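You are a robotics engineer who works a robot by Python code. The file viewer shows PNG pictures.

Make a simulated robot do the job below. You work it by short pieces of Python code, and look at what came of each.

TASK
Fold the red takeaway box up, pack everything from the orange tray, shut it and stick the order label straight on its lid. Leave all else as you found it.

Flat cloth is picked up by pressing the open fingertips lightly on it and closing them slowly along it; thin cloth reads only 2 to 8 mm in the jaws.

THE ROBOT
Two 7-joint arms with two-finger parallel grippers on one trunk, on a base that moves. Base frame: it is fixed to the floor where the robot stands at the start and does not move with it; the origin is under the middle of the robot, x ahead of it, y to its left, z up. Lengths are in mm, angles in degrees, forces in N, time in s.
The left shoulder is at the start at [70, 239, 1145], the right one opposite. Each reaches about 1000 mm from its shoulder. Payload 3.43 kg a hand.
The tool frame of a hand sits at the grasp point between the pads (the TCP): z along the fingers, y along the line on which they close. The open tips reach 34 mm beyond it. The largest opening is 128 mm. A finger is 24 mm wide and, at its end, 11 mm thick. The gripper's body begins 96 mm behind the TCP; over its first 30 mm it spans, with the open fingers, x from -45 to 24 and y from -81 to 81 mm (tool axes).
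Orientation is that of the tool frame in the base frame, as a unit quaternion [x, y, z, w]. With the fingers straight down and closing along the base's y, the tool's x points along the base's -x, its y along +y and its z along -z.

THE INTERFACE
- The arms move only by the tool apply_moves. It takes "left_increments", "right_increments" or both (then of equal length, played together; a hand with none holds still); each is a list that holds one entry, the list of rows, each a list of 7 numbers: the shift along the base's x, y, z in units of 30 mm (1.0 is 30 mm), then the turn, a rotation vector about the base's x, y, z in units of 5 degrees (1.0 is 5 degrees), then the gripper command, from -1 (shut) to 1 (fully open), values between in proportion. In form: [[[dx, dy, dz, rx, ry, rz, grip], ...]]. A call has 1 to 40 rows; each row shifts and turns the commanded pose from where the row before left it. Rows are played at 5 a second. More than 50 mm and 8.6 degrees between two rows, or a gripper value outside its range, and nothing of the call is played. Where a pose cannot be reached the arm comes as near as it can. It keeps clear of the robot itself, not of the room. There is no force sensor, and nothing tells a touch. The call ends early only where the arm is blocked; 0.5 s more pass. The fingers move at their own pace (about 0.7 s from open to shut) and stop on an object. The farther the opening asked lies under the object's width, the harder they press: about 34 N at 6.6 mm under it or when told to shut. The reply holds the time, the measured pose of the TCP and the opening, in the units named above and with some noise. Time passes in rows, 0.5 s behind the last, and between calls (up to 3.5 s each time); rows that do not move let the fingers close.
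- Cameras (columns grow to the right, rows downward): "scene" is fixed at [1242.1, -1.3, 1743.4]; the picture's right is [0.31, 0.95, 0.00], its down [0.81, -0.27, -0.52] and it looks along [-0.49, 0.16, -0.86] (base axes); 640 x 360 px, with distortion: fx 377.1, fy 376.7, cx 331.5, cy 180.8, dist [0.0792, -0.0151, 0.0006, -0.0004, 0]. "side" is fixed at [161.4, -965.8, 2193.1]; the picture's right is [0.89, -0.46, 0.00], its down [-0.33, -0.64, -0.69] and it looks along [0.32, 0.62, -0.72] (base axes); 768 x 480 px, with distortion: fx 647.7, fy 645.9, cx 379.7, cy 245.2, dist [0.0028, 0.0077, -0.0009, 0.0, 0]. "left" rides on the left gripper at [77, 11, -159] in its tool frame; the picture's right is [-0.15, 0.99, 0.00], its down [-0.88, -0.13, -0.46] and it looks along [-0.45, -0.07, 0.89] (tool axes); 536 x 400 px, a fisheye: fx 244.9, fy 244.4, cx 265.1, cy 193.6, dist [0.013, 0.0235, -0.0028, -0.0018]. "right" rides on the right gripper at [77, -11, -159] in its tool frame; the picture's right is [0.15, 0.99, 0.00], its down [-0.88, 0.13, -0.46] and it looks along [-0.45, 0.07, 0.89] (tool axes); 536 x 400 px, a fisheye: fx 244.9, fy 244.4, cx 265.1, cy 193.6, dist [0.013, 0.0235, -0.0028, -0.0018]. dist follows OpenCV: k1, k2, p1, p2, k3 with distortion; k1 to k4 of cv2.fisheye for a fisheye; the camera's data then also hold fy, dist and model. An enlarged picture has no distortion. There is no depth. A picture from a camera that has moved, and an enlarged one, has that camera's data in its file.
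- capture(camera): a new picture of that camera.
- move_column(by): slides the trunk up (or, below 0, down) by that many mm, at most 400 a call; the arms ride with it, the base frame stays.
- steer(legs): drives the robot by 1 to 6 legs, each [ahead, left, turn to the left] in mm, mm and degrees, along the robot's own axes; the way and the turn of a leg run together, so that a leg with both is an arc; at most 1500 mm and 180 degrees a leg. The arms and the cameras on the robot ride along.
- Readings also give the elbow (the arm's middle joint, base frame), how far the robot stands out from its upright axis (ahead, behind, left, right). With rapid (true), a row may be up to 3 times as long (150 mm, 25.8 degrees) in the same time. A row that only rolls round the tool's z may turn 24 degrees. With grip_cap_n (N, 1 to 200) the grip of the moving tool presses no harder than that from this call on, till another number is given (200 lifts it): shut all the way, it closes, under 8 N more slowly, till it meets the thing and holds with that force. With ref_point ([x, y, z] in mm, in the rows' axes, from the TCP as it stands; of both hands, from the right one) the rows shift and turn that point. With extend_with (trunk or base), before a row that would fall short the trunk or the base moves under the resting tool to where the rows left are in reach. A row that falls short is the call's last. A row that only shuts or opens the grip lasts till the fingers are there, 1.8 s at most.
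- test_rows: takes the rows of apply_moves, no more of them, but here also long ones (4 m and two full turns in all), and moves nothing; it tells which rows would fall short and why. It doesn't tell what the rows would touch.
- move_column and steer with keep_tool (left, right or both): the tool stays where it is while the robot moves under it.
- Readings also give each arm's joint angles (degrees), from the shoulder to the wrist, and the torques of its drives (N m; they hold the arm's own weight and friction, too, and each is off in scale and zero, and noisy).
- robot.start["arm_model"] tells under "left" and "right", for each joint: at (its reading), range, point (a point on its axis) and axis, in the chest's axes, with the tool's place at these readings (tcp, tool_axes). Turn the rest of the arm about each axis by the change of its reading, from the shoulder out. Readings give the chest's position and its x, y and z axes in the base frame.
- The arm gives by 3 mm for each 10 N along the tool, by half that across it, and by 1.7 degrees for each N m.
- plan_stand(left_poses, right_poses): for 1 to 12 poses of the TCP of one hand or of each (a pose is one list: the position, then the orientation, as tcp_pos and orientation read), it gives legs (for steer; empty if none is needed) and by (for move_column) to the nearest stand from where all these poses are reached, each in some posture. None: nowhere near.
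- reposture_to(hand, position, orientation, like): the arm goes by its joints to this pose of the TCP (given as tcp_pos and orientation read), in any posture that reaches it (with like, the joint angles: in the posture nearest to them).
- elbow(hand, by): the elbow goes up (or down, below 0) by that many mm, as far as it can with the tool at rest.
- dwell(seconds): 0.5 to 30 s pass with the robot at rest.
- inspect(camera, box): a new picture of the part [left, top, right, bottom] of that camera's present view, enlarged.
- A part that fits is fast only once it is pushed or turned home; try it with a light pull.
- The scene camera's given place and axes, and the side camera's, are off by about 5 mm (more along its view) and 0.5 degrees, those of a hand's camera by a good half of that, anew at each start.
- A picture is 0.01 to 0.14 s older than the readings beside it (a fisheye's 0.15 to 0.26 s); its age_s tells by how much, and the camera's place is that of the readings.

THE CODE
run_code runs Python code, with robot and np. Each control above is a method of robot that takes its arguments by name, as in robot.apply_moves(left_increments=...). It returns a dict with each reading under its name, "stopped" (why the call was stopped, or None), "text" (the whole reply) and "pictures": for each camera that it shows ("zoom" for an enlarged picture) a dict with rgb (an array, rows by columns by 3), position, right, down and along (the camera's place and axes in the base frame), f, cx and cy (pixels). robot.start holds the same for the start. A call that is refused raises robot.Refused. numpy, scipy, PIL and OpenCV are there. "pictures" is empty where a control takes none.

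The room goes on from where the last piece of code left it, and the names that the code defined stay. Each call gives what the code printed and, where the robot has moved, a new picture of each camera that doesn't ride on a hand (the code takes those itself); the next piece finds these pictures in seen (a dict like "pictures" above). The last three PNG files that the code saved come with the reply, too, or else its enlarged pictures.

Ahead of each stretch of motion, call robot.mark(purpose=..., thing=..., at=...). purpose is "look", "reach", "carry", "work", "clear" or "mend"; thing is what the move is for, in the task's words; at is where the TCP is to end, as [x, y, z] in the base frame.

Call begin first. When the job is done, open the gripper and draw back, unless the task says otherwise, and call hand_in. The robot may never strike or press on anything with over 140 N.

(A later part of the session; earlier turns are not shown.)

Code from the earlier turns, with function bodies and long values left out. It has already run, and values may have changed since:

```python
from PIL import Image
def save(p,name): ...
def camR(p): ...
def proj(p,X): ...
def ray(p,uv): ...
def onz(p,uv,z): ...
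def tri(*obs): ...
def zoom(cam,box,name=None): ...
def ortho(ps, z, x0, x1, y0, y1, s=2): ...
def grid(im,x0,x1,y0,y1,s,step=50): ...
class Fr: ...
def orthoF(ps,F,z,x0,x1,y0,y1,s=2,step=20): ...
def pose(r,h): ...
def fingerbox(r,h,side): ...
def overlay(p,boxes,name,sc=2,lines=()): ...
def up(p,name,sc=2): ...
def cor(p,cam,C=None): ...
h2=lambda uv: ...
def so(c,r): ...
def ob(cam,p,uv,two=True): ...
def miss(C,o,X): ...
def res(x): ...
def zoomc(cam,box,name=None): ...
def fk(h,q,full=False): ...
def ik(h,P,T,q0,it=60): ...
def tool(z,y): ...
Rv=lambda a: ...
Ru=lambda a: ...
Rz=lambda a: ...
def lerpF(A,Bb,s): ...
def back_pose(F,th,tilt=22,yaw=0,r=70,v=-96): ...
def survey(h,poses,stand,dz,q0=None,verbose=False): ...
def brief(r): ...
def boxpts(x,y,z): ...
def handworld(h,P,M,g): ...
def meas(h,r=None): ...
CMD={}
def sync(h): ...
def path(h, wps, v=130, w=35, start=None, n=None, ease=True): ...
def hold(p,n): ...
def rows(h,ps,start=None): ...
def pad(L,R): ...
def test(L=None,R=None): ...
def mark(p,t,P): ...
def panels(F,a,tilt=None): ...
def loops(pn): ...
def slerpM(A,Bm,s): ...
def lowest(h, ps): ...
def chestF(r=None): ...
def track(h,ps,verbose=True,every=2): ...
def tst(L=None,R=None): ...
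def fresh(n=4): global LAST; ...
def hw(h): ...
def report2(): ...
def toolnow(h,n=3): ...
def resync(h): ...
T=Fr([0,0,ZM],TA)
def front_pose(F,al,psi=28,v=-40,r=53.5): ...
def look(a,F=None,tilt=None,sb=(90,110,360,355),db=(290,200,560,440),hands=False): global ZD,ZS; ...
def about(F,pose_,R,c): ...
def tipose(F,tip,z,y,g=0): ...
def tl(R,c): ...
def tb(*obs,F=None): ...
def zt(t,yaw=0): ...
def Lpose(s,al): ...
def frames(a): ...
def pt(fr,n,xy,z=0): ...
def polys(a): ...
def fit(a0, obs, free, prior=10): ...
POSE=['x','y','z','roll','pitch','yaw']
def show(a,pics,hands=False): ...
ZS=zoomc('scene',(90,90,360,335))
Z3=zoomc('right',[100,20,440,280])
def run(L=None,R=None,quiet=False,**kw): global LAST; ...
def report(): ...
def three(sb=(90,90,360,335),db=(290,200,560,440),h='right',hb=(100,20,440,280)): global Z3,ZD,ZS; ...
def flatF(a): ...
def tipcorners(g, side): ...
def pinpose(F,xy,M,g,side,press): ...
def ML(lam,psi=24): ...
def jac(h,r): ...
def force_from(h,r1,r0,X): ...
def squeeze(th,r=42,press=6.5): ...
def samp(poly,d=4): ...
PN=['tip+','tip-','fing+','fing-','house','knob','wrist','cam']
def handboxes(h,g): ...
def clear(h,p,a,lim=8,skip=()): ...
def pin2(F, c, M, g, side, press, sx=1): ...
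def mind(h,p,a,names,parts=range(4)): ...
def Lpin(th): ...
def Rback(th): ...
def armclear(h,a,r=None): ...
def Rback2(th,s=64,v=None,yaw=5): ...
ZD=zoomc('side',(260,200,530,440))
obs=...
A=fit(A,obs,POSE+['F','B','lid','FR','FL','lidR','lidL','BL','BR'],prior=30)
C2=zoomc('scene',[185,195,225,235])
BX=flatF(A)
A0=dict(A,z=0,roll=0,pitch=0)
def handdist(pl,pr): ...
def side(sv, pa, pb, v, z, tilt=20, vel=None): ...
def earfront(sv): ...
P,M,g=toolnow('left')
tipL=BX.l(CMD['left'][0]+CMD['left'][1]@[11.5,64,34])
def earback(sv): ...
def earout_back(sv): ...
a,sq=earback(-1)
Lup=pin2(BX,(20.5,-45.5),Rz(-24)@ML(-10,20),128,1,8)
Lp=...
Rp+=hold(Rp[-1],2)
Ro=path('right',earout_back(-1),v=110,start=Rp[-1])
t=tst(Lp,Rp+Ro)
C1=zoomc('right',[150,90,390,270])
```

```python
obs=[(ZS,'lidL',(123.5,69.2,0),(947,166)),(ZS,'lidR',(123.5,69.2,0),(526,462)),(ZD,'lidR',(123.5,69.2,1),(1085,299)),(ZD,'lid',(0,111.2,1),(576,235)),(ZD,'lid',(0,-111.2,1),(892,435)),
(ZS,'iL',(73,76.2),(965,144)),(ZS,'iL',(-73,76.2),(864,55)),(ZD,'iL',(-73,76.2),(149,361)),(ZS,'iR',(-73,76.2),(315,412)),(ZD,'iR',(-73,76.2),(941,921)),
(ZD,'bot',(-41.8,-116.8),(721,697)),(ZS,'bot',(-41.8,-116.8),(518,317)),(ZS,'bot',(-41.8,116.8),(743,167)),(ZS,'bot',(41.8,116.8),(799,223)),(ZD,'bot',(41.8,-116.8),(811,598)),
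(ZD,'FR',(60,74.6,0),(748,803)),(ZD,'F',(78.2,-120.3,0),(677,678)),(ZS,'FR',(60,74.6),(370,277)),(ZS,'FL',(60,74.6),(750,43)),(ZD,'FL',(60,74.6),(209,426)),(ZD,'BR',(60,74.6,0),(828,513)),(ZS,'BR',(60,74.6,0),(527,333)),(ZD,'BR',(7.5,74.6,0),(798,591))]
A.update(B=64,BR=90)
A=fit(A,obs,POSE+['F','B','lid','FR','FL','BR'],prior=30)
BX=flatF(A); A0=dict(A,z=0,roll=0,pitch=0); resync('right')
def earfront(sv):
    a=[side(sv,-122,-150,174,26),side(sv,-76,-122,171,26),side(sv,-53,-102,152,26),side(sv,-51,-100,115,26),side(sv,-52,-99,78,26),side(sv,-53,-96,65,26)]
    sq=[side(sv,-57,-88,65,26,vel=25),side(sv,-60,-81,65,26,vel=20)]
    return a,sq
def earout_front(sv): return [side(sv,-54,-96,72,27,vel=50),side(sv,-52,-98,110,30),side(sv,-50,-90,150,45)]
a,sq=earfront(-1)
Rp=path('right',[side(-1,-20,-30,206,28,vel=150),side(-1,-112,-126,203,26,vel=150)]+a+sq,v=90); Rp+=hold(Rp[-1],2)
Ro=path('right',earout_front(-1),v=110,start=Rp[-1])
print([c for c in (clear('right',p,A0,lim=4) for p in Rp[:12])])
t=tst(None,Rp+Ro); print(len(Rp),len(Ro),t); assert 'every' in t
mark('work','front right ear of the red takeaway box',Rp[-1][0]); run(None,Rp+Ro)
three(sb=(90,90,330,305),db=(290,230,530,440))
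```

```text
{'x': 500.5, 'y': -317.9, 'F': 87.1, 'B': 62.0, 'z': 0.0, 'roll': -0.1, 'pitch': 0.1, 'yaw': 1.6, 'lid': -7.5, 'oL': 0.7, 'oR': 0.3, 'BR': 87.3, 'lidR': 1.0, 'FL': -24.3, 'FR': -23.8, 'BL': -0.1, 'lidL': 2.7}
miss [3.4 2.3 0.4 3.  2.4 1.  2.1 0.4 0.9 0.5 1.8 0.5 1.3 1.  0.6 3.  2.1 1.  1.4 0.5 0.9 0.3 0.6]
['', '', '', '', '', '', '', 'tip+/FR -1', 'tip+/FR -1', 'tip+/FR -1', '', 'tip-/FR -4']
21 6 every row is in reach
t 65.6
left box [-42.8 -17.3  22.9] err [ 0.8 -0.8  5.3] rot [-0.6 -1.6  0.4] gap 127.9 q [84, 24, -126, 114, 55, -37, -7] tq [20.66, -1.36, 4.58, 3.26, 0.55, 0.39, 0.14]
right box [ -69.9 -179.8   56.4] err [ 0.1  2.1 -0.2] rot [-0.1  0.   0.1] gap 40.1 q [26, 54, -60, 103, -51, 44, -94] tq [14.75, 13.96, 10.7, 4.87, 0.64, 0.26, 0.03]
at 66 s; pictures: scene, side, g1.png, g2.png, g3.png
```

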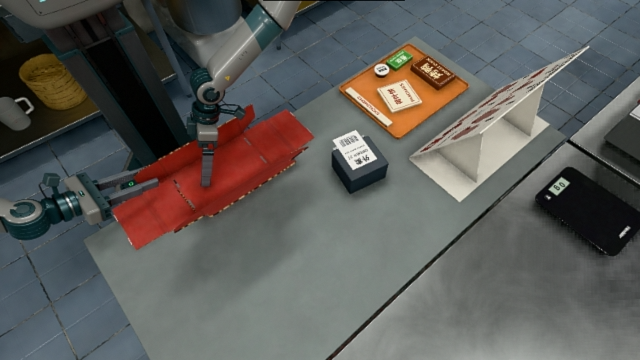

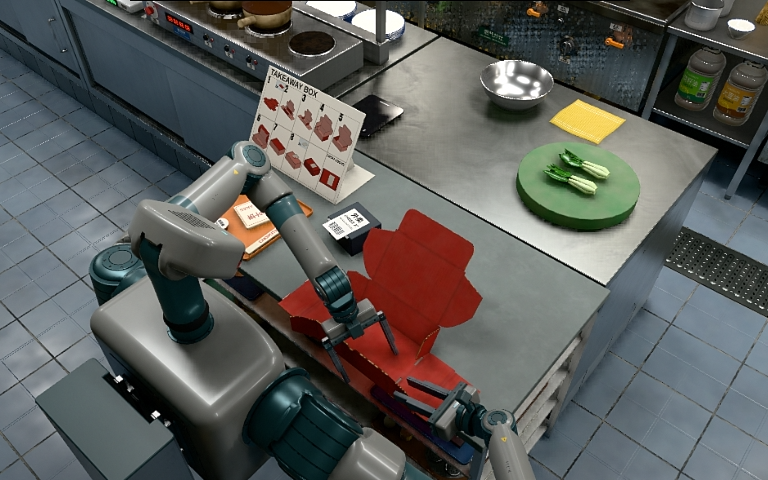

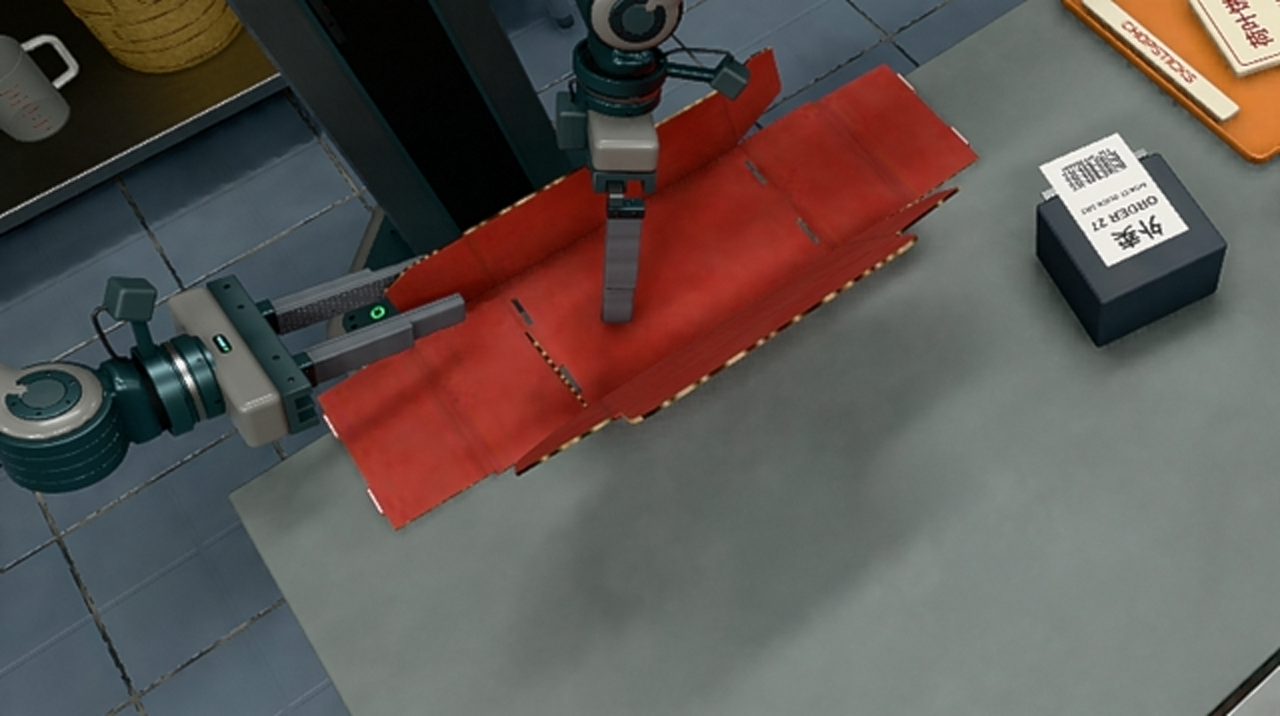

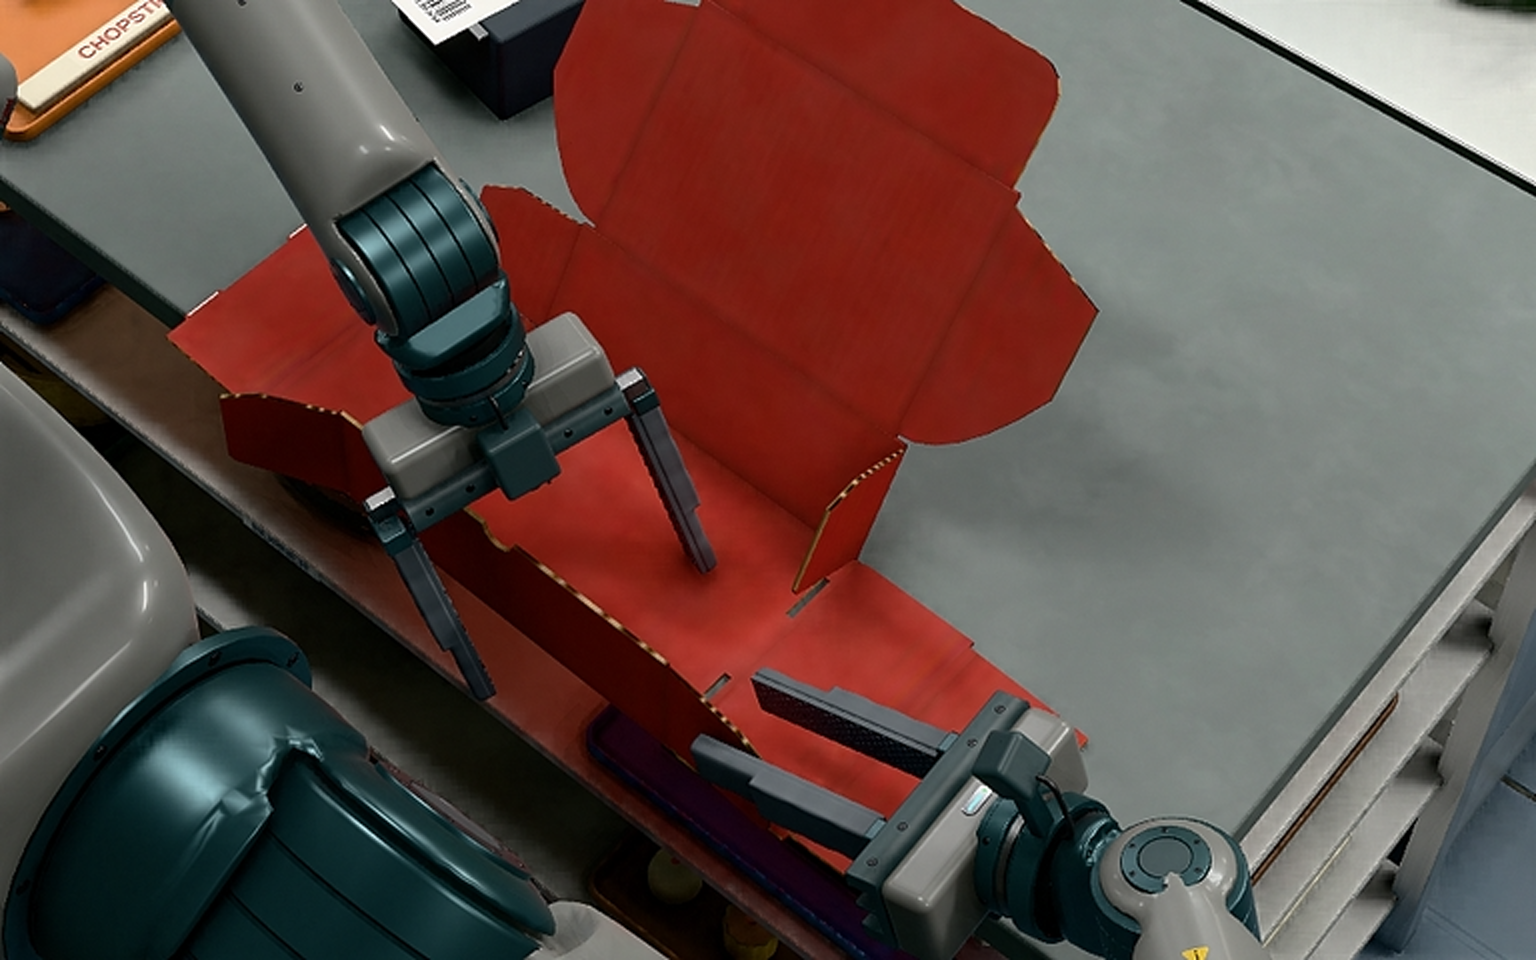

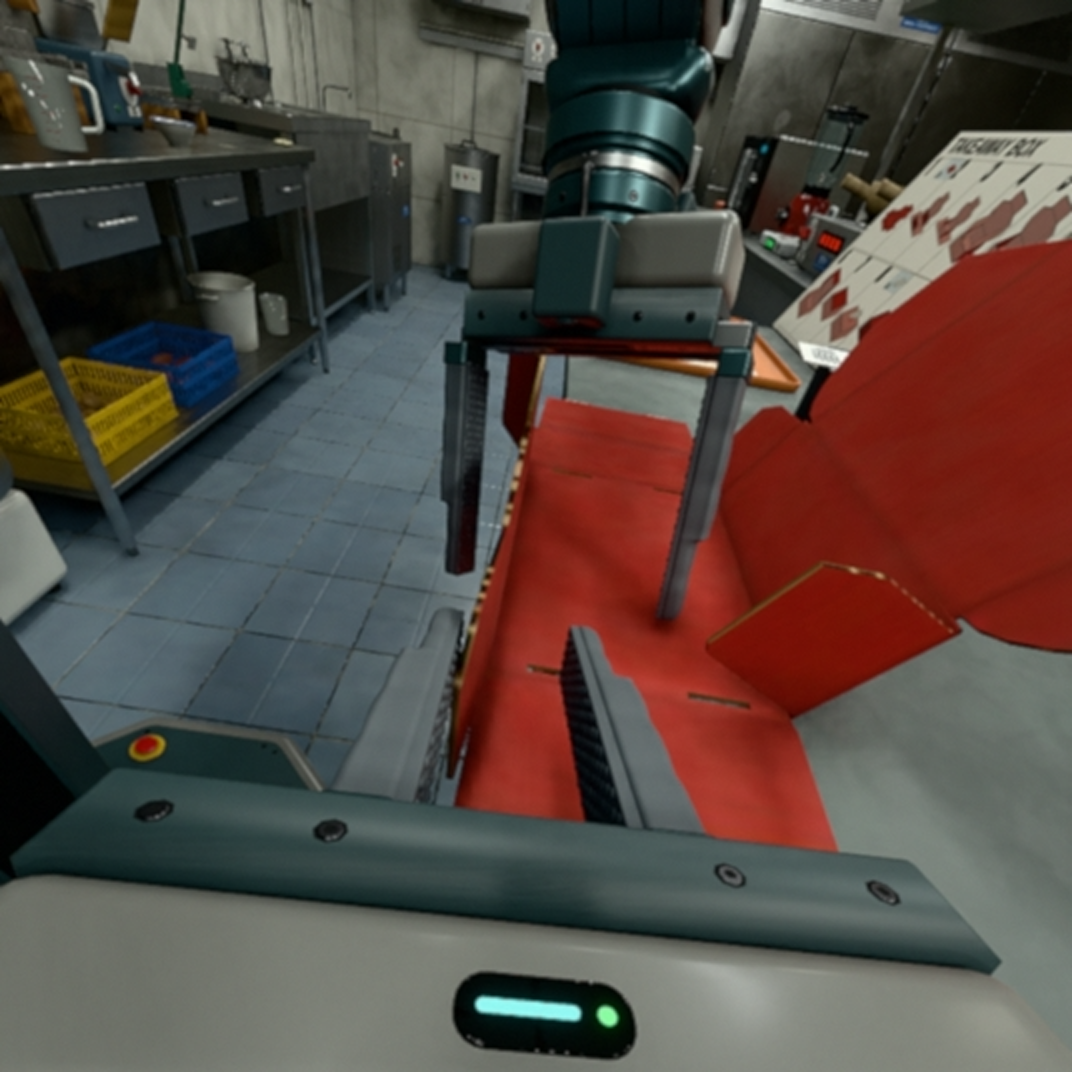

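```python
obs=[(ZS,'lidL',(123.5,69.2,0),(957,189)),(ZS,'lidR',(123.5,69.2,0),(517,474)),(ZD,'lidR',(123.5,69.2,1),(1097,311)),(ZD,'lid',(0,111.2,1),(596,226)),(ZD,'lid',(0,-111.2,1),(898,436)),
(ZS,'iL',(73,76.2),(979,156)),(ZS,'iL',(-73,76.2),(885,64)),(ZD,'iL',(-73,76.2),(167,337)),(ZS,'iR',(-73,76.2),(317,398)),(ZS,'iR',(73,76.2),(396,529)),(Z3,'iL',(-73,76.2),(547,398)),
(ZS,'bot',(-41.8,-116.8),(522,311)),(ZS,'bot',(-41.8,116.8),(756,173)),(ZS,'bot',(41.8,116.8),(807,231)),(ZD,'bot',(41.8,-116.8),(808,597)),(Z3,'bot',(41.8,-116.8),(719,700)),
(ZS,'FL',(60,74.6),(772,49)),(ZD,'FL',(60,74.6),(221,397)),(ZD,'BR',(60,74.6,0),(828,511)),(ZS,'BR',(60,74.6,0),(527,333)),(Z3,'BR',(60,74.6,0),(823,564)),(Z3,'BR',(7.5,74.6,0),(707,647)),(ZS,'F',(78.2,-120.3,0),(464,234)),(ZD,'F',(78.2,-120.3,0),(668,665)),(Z3,'FR',(7.5,74.6,0),(450,772))]
A.update(FR=-5)
A=fit(A,obs,POSE+['F','B','lid','FR','FL','BR'],prior=30)
BX=flatF(A); A0=dict(A,z=0,roll=0,pitch=0); resync('right')
def earfront(sv):
    a=[side(sv,-134,-140,176,26),side(sv,-78,-118,171,26),side(sv,-53,-102,152,26),side(sv,-51,-100,115,26),side(sv,-52,-99,78,26),side(sv,-53,-96,65,26)]
    sq=[side(sv,-57,-88,65,26,vel=25),side(sv,-60,-81,65,26,vel=20)]
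    return a,sq
a,sq=earfront(-1)
Rp=path('right',[side(-1,-78,-116,204,34,vel=130),side(-1,-132,-138,205,28,vel=130)]+a+sq,v=80); Rp+=hold(Rp[-1],2)
for p in Rp[:12]: print(BX.l(p[0]+34*p[1][:,2]),round(p[2]),clear('right',p,dict(A0,FR=-25),lim=12))
```

```text
{'x': 505.6, 'y': -314.7, 'F': 89.5, 'B': 60.3, 'z': -0.5, 'roll': -0.1, 'pitch': -0.2, 'yaw': -1.6, 'lid': -8.3, 'oL': 0.7, 'oR': 0.3, 'BR': 86.0, 'lidR': 1.0, 'FL': -23.2, 'FR': -3.9, 'BL': -0.1, 'lidL': 2.7}
miss [2.2 0.5 0.5 3.1 2.8 1.5 0.6 0.8 0.2 1.4 2.4 1.6 0.5 1.3 0.7 1.  0.4 0.2 1.2 1.1 1.2 3.6 0.3 0.2 1.7]
[ -71.9 -168.6   42.8] 40 tip-/FR -1
[ -84.7 -191.2   38.1] 39 tip-/FR -1
[ -97.8 -204.4   33.8] 37 
[-124.9 -206.5   29.4] 16 
[-138.2 -200.    27.2] 6 
[-138.3 -181.5   26.1] 6 
[-131.9 -172.8   26. ] 14 tip+/FR 3
[-114.6 -172.7   26. ] 27 tip+/FR -0
[ -98. -171.   26.] 40 tip-/FR 6
[ -85.2 -162.3   26. ] 45 tip-/FR -4, fing-/FR 7
[ -76.8 -149.8   26. ] 49 tip-/FR -7, fing-/FR -4
[ -75.1 -134.9   26. ] 49 tip-/FR -4, fing-/FR -9
at 66 s; pictures: none, as the robot has not moved
```

```python
Rp=path('right',[side(-1,-76,-114,207,34,vel=130),side(-1,-132,-138,208,28,vel=130)]+a+sq,v=80); Rp+=hold(Rp[-1],2)
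Ro=path('right',earout_front(-1),v=110,start=Rp[-1])
mark('mend','front right ear of the red takeaway box',Rp[-1][0]); run(None,Rp+Ro)
three(sb=(90,90,330,305),db=(290,230,530,440))
```

```text
t 71.6
left box [-46.9 -23.1  22.9] err [ 0.8 -0.8  5.3] rot [-0.5 -1.8  0.3] gap 127.9 q [83, 24, -126, 114, 55, -36, -7] tq [20.74, -1.13, 3.85, 3.09, 0.47, 0.28, 0.1]
right box [ -69.9 -182.3   55.6] err [ 0.1 -0.4 -1. ] rot [0.1 0.  0.1] gap 39.9 q [24, 55, -60, 105, -51, 40, -93] tq [14.49, 14.65, 9.74, 5.81, 0.43, 0.18, 0.14]
at 72 s; pictures: scene, side, g1.png, g2.png, g3.png
```

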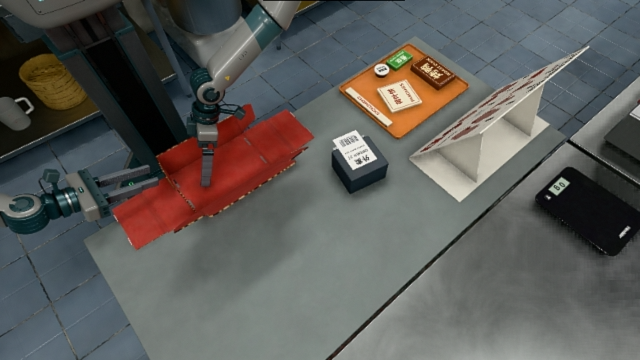

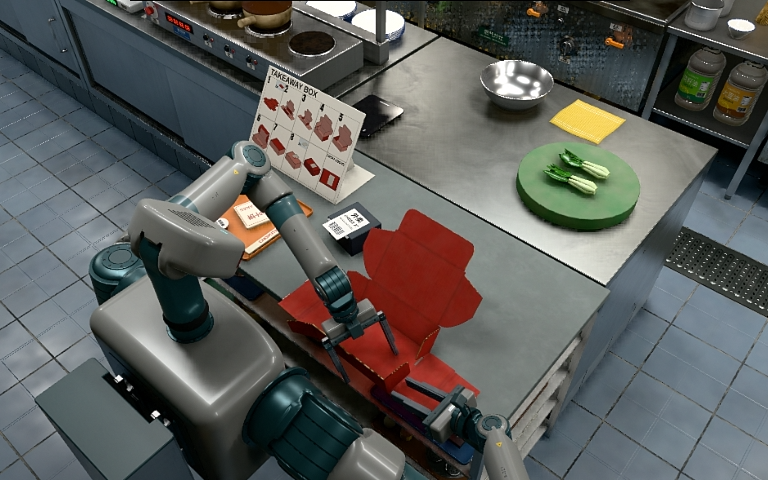

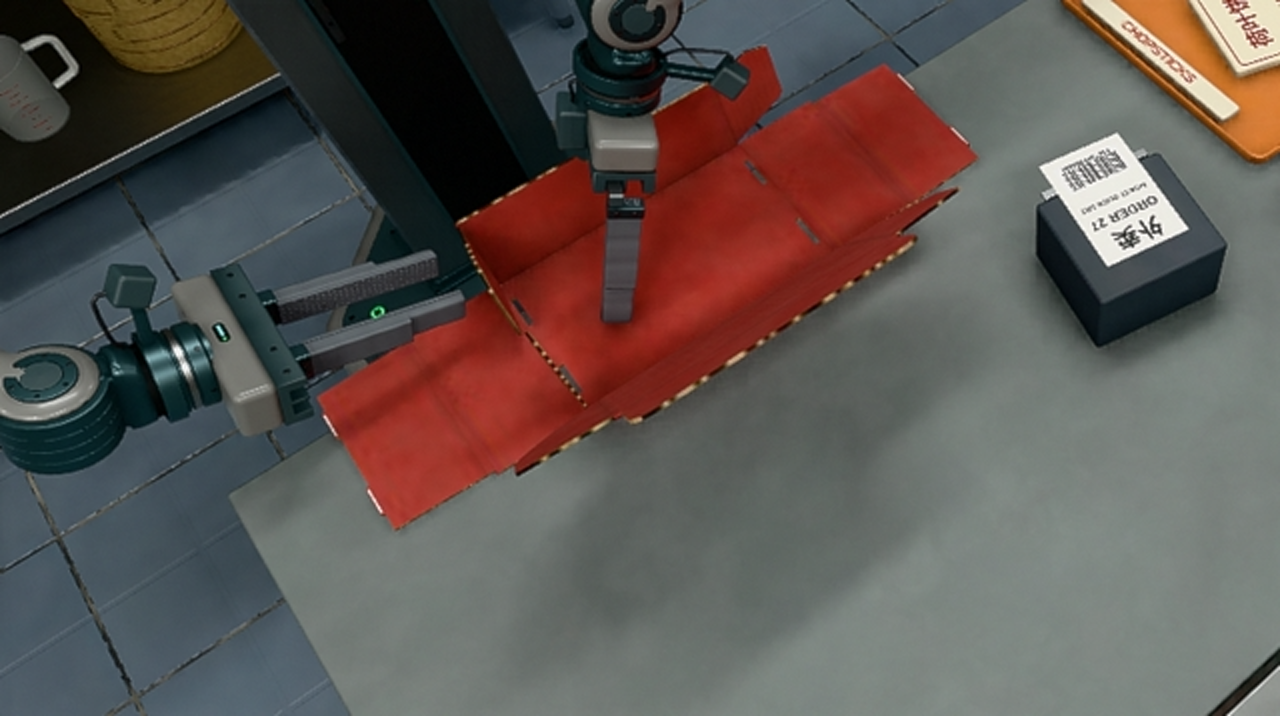

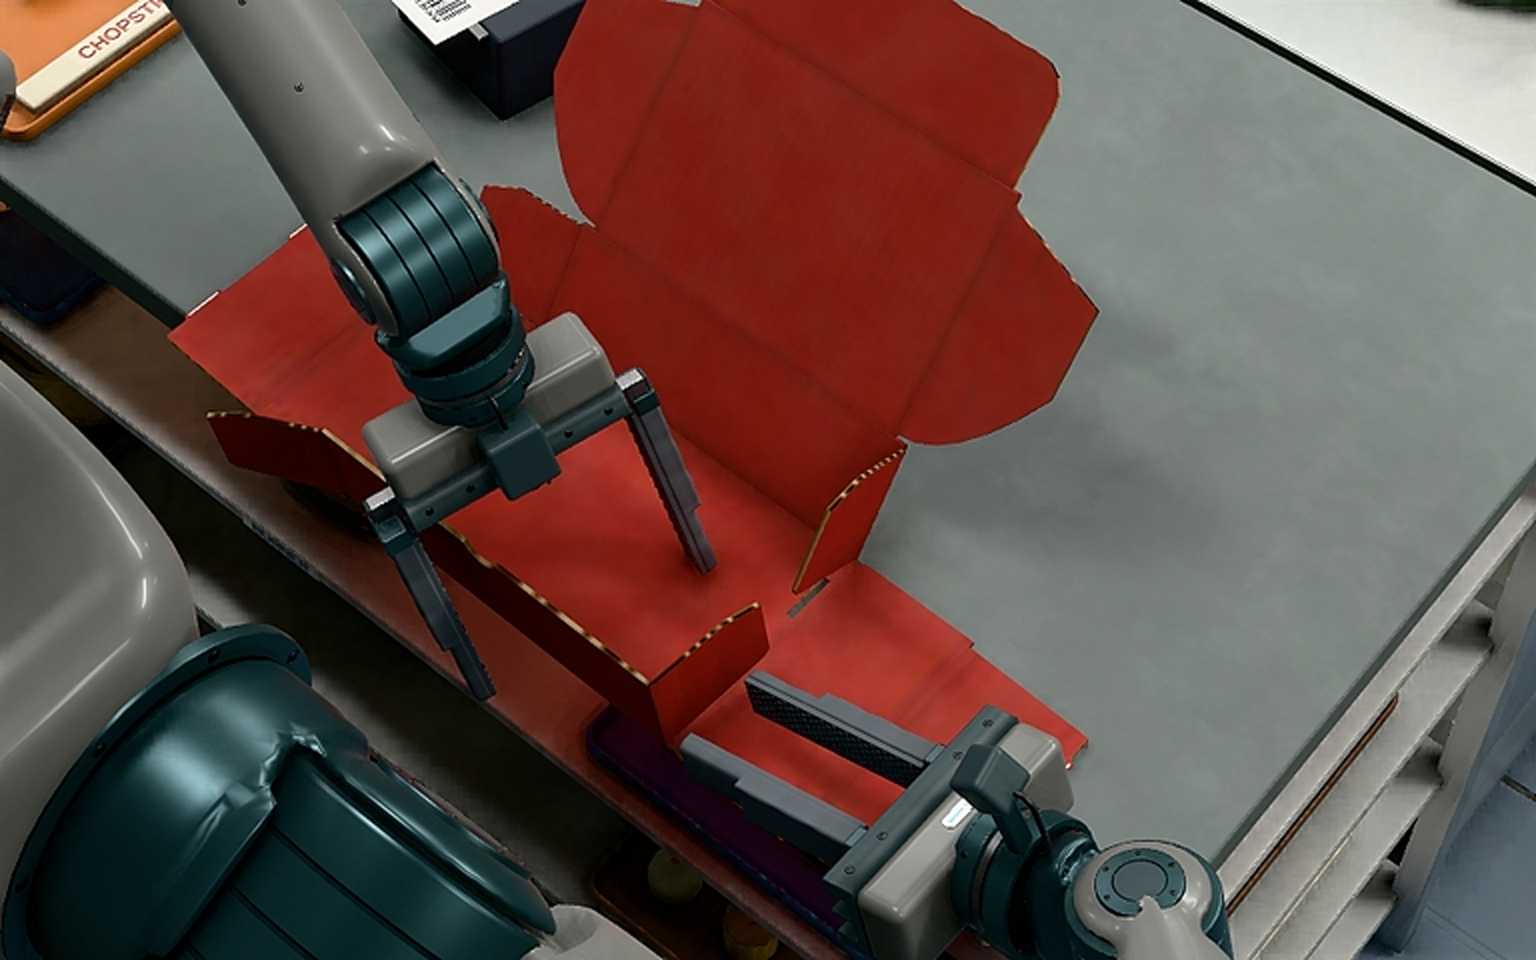

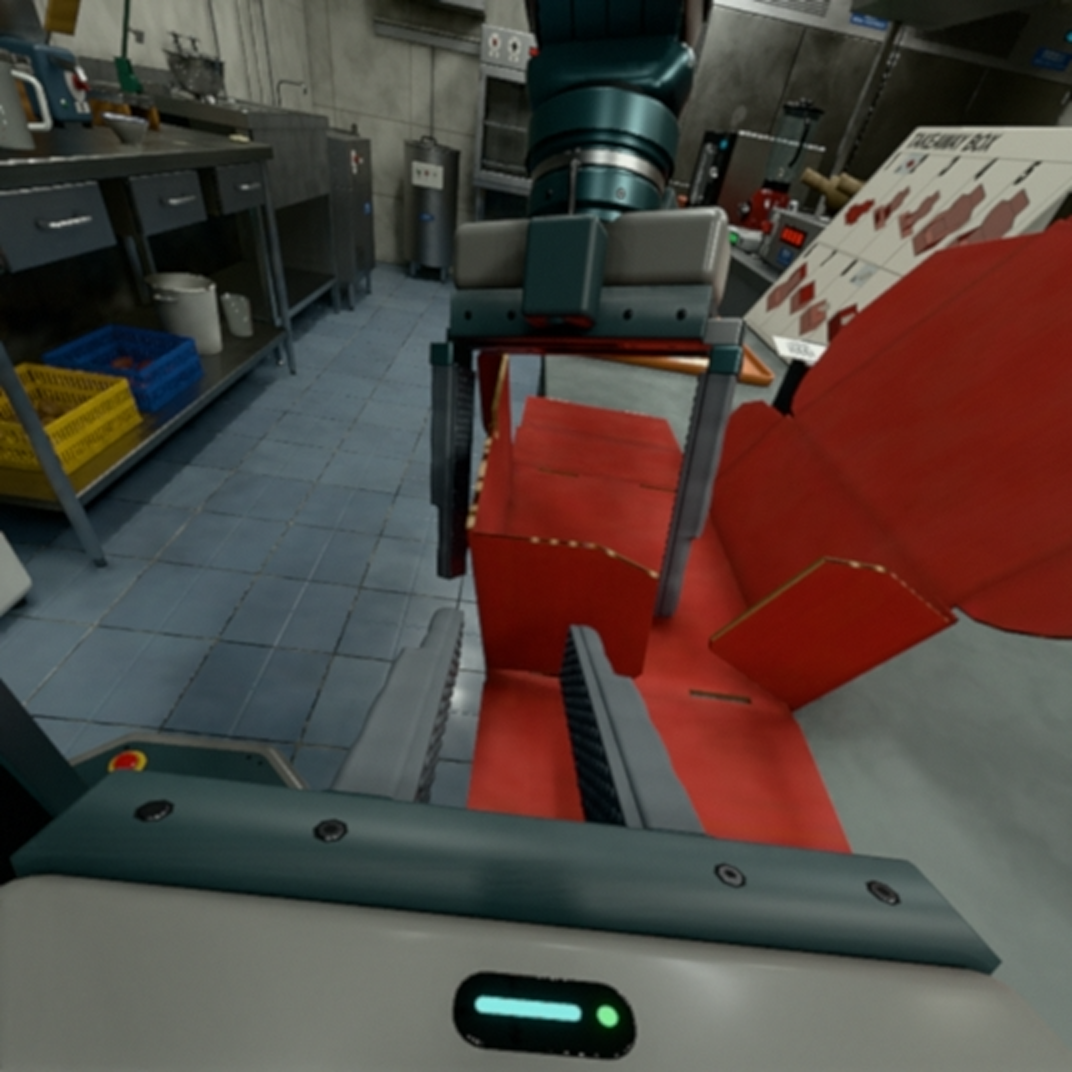

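```python
obs=[(ZS,'lidL',(123.5,69.2,0),(957,189)),(ZS,'lidR',(123.5,69.2,0),(517,474)),(ZD,'lidR',(123.5,69.2,1),(1097,311)),(ZD,'lid',(0,111.2,1),(596,226)),(ZD,'lid',(0,-111.2,1),(898,436)),
(ZS,'iL',(73,76.2),(979,156)),(ZS,'iL',(-73,76.2),(885,64)),(ZD,'iL',(-73,76.2),(167,337)),(ZS,'iR',(-73,76.2),(317,398)),(ZS,'iR',(73,76.2),(396,529)),(Z3,'iL',(-73,76.2),(526,398)),
(ZS,'bot',(-41.8,-116.8),(522,311)),(ZS,'bot',(-41.8,116.8),(756,173)),(ZS,'bot',(41.8,116.8),(807,231)),(ZD,'bot',(41.8,-116.8),(808,597)),(Z3,'bot',(41.8,-116.8),(720,696)),
(ZS,'FL',(60,74.6),(767,47)),(ZD,'FL',(60,74.6),(207,413)),(ZD,'BR',(60,74.6,0),(828,511)),(ZS,'BR',(60,74.6,0),(527,333)),(Z3,'BR',(60,74.6,0),(828,559)),(ZS,'F',(78.2,-120.3,0),(459,223)),(ZD,'F',(78.2,-120.3,0),(650,684)),(Z3,'FR',(60,74.6,0),(657,575)),(ZD,'FR',(60,74.6,0),(758,604)),(ZS,'FR',(60,74.6,0),(518,330)),(ZD,'BL',(60,74.6,1),(485,186))]
A.update(FR=88,F=80)
A=fit(A,obs,POSE+['F','B','lid','FR','FL','BR','BL'],prior=30); BX=flatF(A); A0=dict(A,z=0,roll=0,pitch=0)
D1=zoomc('side',[315,195,391,262]); D2=zoomc('scene',[325,122,395,197]); up(D1,'g1.png'); up(D2,'g2.png')
```

```text
{'x': 504.8, 'y': -314.5, 'F': 82.0, 'B': 58.6, 'z': -1.0, 'roll': -0.1, 'pitch': -0.9, 'yaw': -1.7, 'lid': -7.2, 'oL': 0.7, 'oR': 0.3, 'BR': 86.3, 'lidR': 1.0, 'FL': -24.0, 'FR': 86.7, 'BL': -1.3, 'lidL': 2.7}
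miss [ 2.2  0.6  0.3  2.9  2.7  0.5  0.6  0.6  0.9  1.6  1.4  1.5  0.3  0.6  1.3  1.1  0.1  1.4  1.8  0.6  1.1  3.1  1.2  2.1  2.2 33.2  0.4]
at 72 s; pictures: g1.png, g2.png
```

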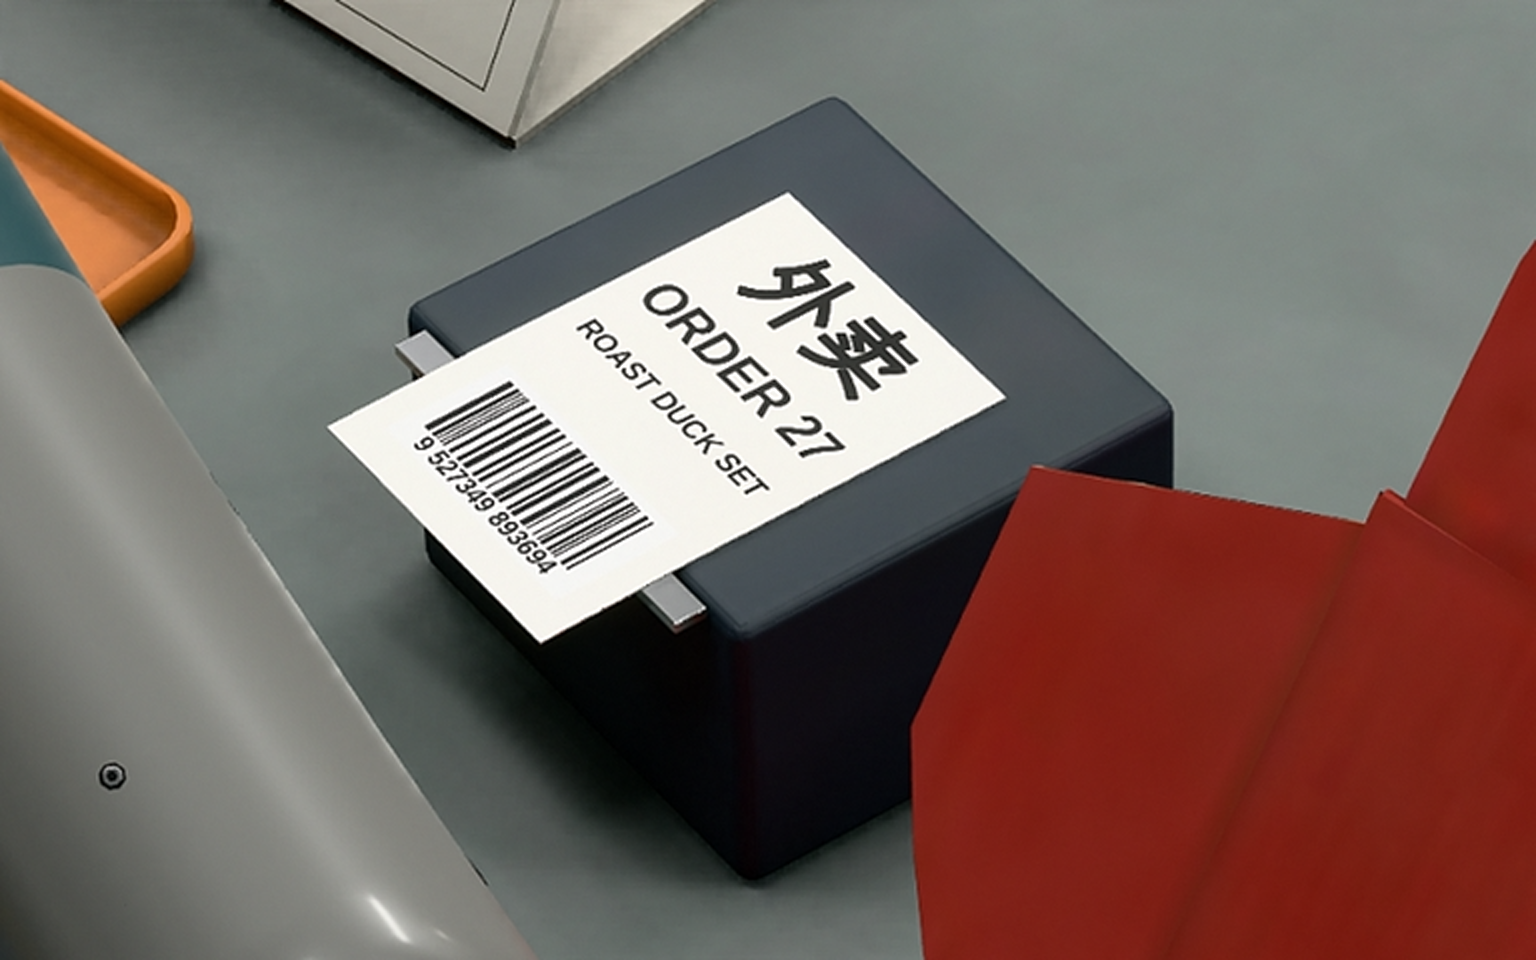

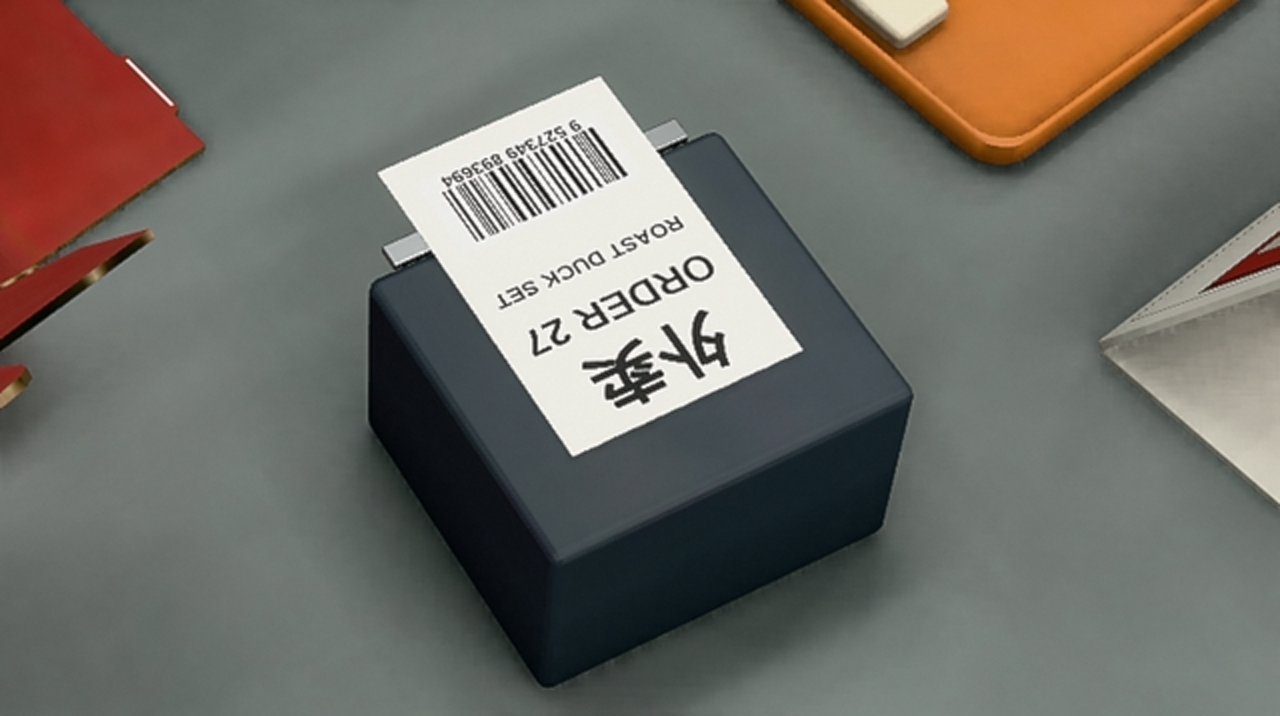

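```python
def t2(*obs):
    X,e=tri(*[(p,h2(uv)) for p,uv in obs]); return X,e.max()
LAB=[t2((D1,a),(D2,b)) for a,b in(((327,427),(599,77)),((540,643),(377,172)),((1006,397),(573,457)),((788,192),(803,349)))]
DSP=[t2((D1,a),(D2,b)) for a,b in(((408,305),(720,133)),((745,640),(369,285)),((1174,405),(556,565)),((835,96),(913,395)))]
BAR=[t2((D1,a),(D2,b)) for a,b in(((395,344),(676,119)),((677,626),(383,246)))]
for X,e in LAB+DSP+BAR: print(T.l(X),BX.l(X),round(e,1))
LAB=np.array([x for x,e in LAB]); DSP=np.array([x for x,e in DSP]); BAR=np.array([x for x,e in BAR])
print(np.linalg.norm(LAB-np.roll(LAB,1,0),axis=1))
def quad(Q,d=5):
    return np.array([(Q[0]*(1-a)+Q[1]*a)*(1-b)+(Q[3]*(1-a)+Q[2]*a)*b for a in np.linspace(0,1,20) for b in np.linspace(0,1,24)])
OBST={'label':quad(LAB),'disp':np.concatenate([quad(DSP)-[0,0,z] for z in(0,20,40,60,75)])}
def clear2(h,p,lim=15):
    out=[]
    for n,Xw in OBST.items():
        X=(Xw-p[0])@p[1]
        for k,b in zip(PN,handboxes(h,p[2])):
            b=np.array(b,float); q=np.abs(X-b.mean(1))-(b[:,1]-b[:,0])/2
            d=(np.linalg.norm(np.maximum(q,0),axis=1)+np.minimum(q.max(1),0)).min()
            if d<lim: out.append('%s/%s %.0f'%(k,n,d))
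    return ', '.join(out)
def sideL(pa,pb,v,z,tilt=28,yaw=0,vel=None):
    zz=Rz(yaw)@np.array([0,-np.cos(np.radians(tilt)),-np.sin(np.radians(tilt))])
    return tipose(BX,[(pa+pb)/2,v,z],zz,Rz(yaw)@[1,0,0],abs(pa-pb))+((vel,) if vel else ())
for yaw in(0,15,25):
    for p in (sideL(118,122,172,28,yaw=yaw),sideL(74,126,171,28,yaw=yaw),sideL(53,126,152,28,yaw=yaw)): print(yaw,clear2('left',p,25),'|',clear('left',p,A0))
```

```text
[688.5  39.1  73.4] [173.2 358.8  73.4] 0.2
[671.9 -35.   73.4] [158.9 284.2  73.4] 0.0
[783.5 -59.4  74.2] [271.1 263.1  74.2] 0.1
[799.7  14.8  74.6] [285.1 337.8  74.6] 0.0
[726.4  53.1  71.3] [210.7 373.9  71.3] 0.2
[700.3 -63.2  71.5] [188.1 256.9  71.5] 0.5
[805.5 -85.7  72.1] [293.8 237.5  72.1] 0.4
[830.2  29.1  71.8] [315.2 352.9  71.8] 0.1
[715.   45.7  73.2] [199.6 366.2  73.2] 0.2
[693.3 -51.6  73. ] [180.7 268.3  73. ] 0.4
[113.9  76.  114.2  76. ]
0 fing+/label 20, house/label -4, wrist/label 16, house/disp 9 | tip+/BL 8, tip-/BL -4
0 fing+/label 16, house/label -4 | 
0 fing+/label 20, house/label 3 | 
15 house/label 11 | tip+/BL 3, tip-/BL -7, fing-/BL 8
15  | tip+/BL 7
15  | tip+/BL 3, fing+/BL 3
25  | tip+/BL -1, tip-/BL -6, fing+/BL 8
25  | tip+/BL 4
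25  | tip+/BL -3, fing+/BL 3
at 72 s; pictures: none, as the robot has not moved
```

```python
def MR(lean,pitch=0): return Rv(pitch)@tool([0,np.sin(np.radians(lean)),-np.cos(np.radians(lean))],[1,0,0])
def pinc(F,xy,M,press,g=0):
    c=tipcorners(g,0)@M.T; k=c[:,2].min(); ref=M@[0,0,34.]
    return (F.w([xy[0]-ref[0],xy[1]-ref[1],1.4-press-k]),F.R@M,g)
resync('right'); Pl,Ml,_=toolnow('left'); CMD['left']=(Pl-[0,0,5.3],CMD['left'][1],128)
Lpre=sideL(130,132,228,88,45,6)
Ml=CMD['left'][1]
Lw=[(Pl+BX.d([0,28,62]),Ml,128),(BX.w([-10,95,150]),slerpM(Ml,Lpre[1],.4),70),(BX.w([85,235,150]),slerpM(Ml,Lpre[1],.9),6),Lpre]
Lp=path('left',Lw,v=150,w=35)
Mr=CMD['right'][1]; Rpin=pinc(BX,(10,5),MR(30),5.5)
Rw=[(BX.w([-55,-185,110]),slerpM(Mr,Rpin[1],.3),10),(BX.w([-15,-115,135]),slerpM(Mr,Rpin[1],.8),0),pinc(BX,(8,-15),MR(30),-55),pinc(BX,(10,5),MR(30),-8)+(70,),Rpin+(25,)]
Rp=path('right',Rw,v=130,w=35)
Lp,Rp,n=pad(Lp,Rp)
for l,r in zip(Lp,Rp): print(clear('left',l,A0,skip=['bot']),clear2('left',l),'|',clear('right',r,A0,skip=['bot']),'|',handdist(l,r)[0])
print(tst(Lp,Rp))
```

```text
|  | 107
  |  | 116
  |  | 124
tip-/F -3  |  | 124
  |  | 123
  |  | 127
  |  | 132
  |  | 137
  |  | 149
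  |  | 167
  |  | 188
  |  | 210
  |  | 228
  |  | 237
  | tip+/table 3, tip-/table 3 | 241
  | tip+/table -2, tip-/table -2 | 243
  | tip+/table -3, tip-/table -3 | 243
every row is in reach
at 72 s; pictures: scene, side
```

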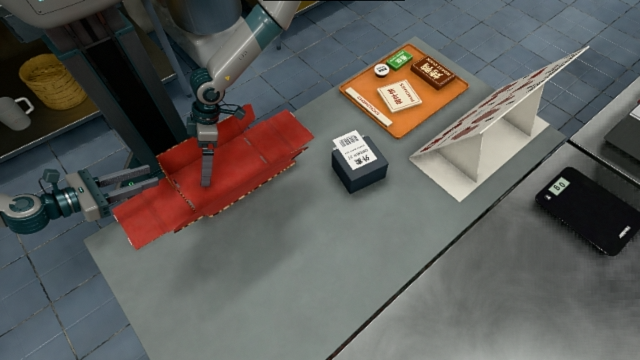

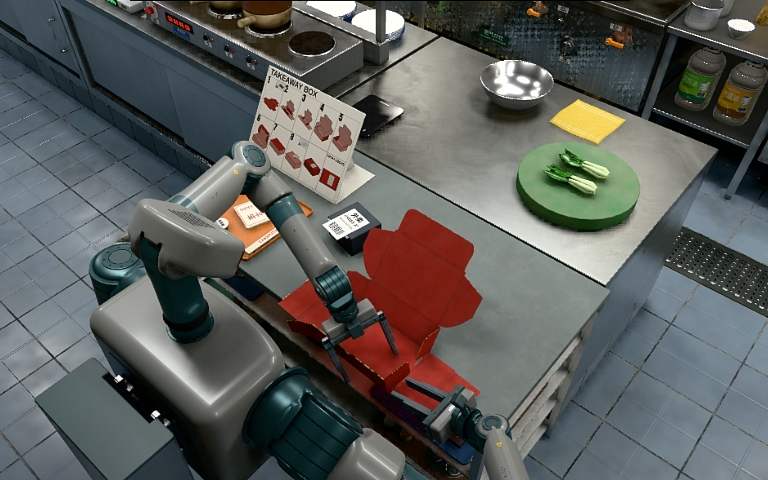

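```python
Lw=[(Pl+BX.d([-4,36,112]),Ml,128),(BX.w([0,120,160]),slerpM(Ml,Lpre[1],.45),60),(BX.w([85,235,150]),slerpM(Ml,Lpre[1],.9),6),Lpre]
Lp=path('left',Lw,v=150,w=35); Rp=path('right',Rw,v=130,w=35)
Lp,Rp,n=pad(Lp,Rp)
print([c for c in (clear('left',l,A0,skip=['bot'])+clear2('left',l) for l in Lp) if c],min(handdist(l,r)[0] for l,r in zip(Lp,Rp)))
mark('reach','bottom and back left ear of the red takeaway box',Lpre[0]); run(Lp,Rp)
three(sb=(90,90,330,305),db=(250,200,520,430),h='right',hb=(90,10,450,290))
```

```text
[] 87
t 75.5
left box [127.7 251.4 112.1] err [-0.8 -0.6  0.1] rot [-0.  -0.6  0. ] gap 0.2 q [78, 52, -105, 78, 139, -50, -89] tq [25.74, 4.36, 7.82, 0.69, 0.56, 0.09, 0.16]
right box [ 12.6 -11.   35.9] err [2.6 1.  4.8] rot [0.1 0.1 0.2] gap 0.0 q [58, 27, -86, 102, -112, 56, -16] tq [18.98, -0.48, 6.22, 2.78, 0.03, 0.19, 0.06]
at 76 s; pictures: scene, side, g1.png, g2.png, g3.png
```

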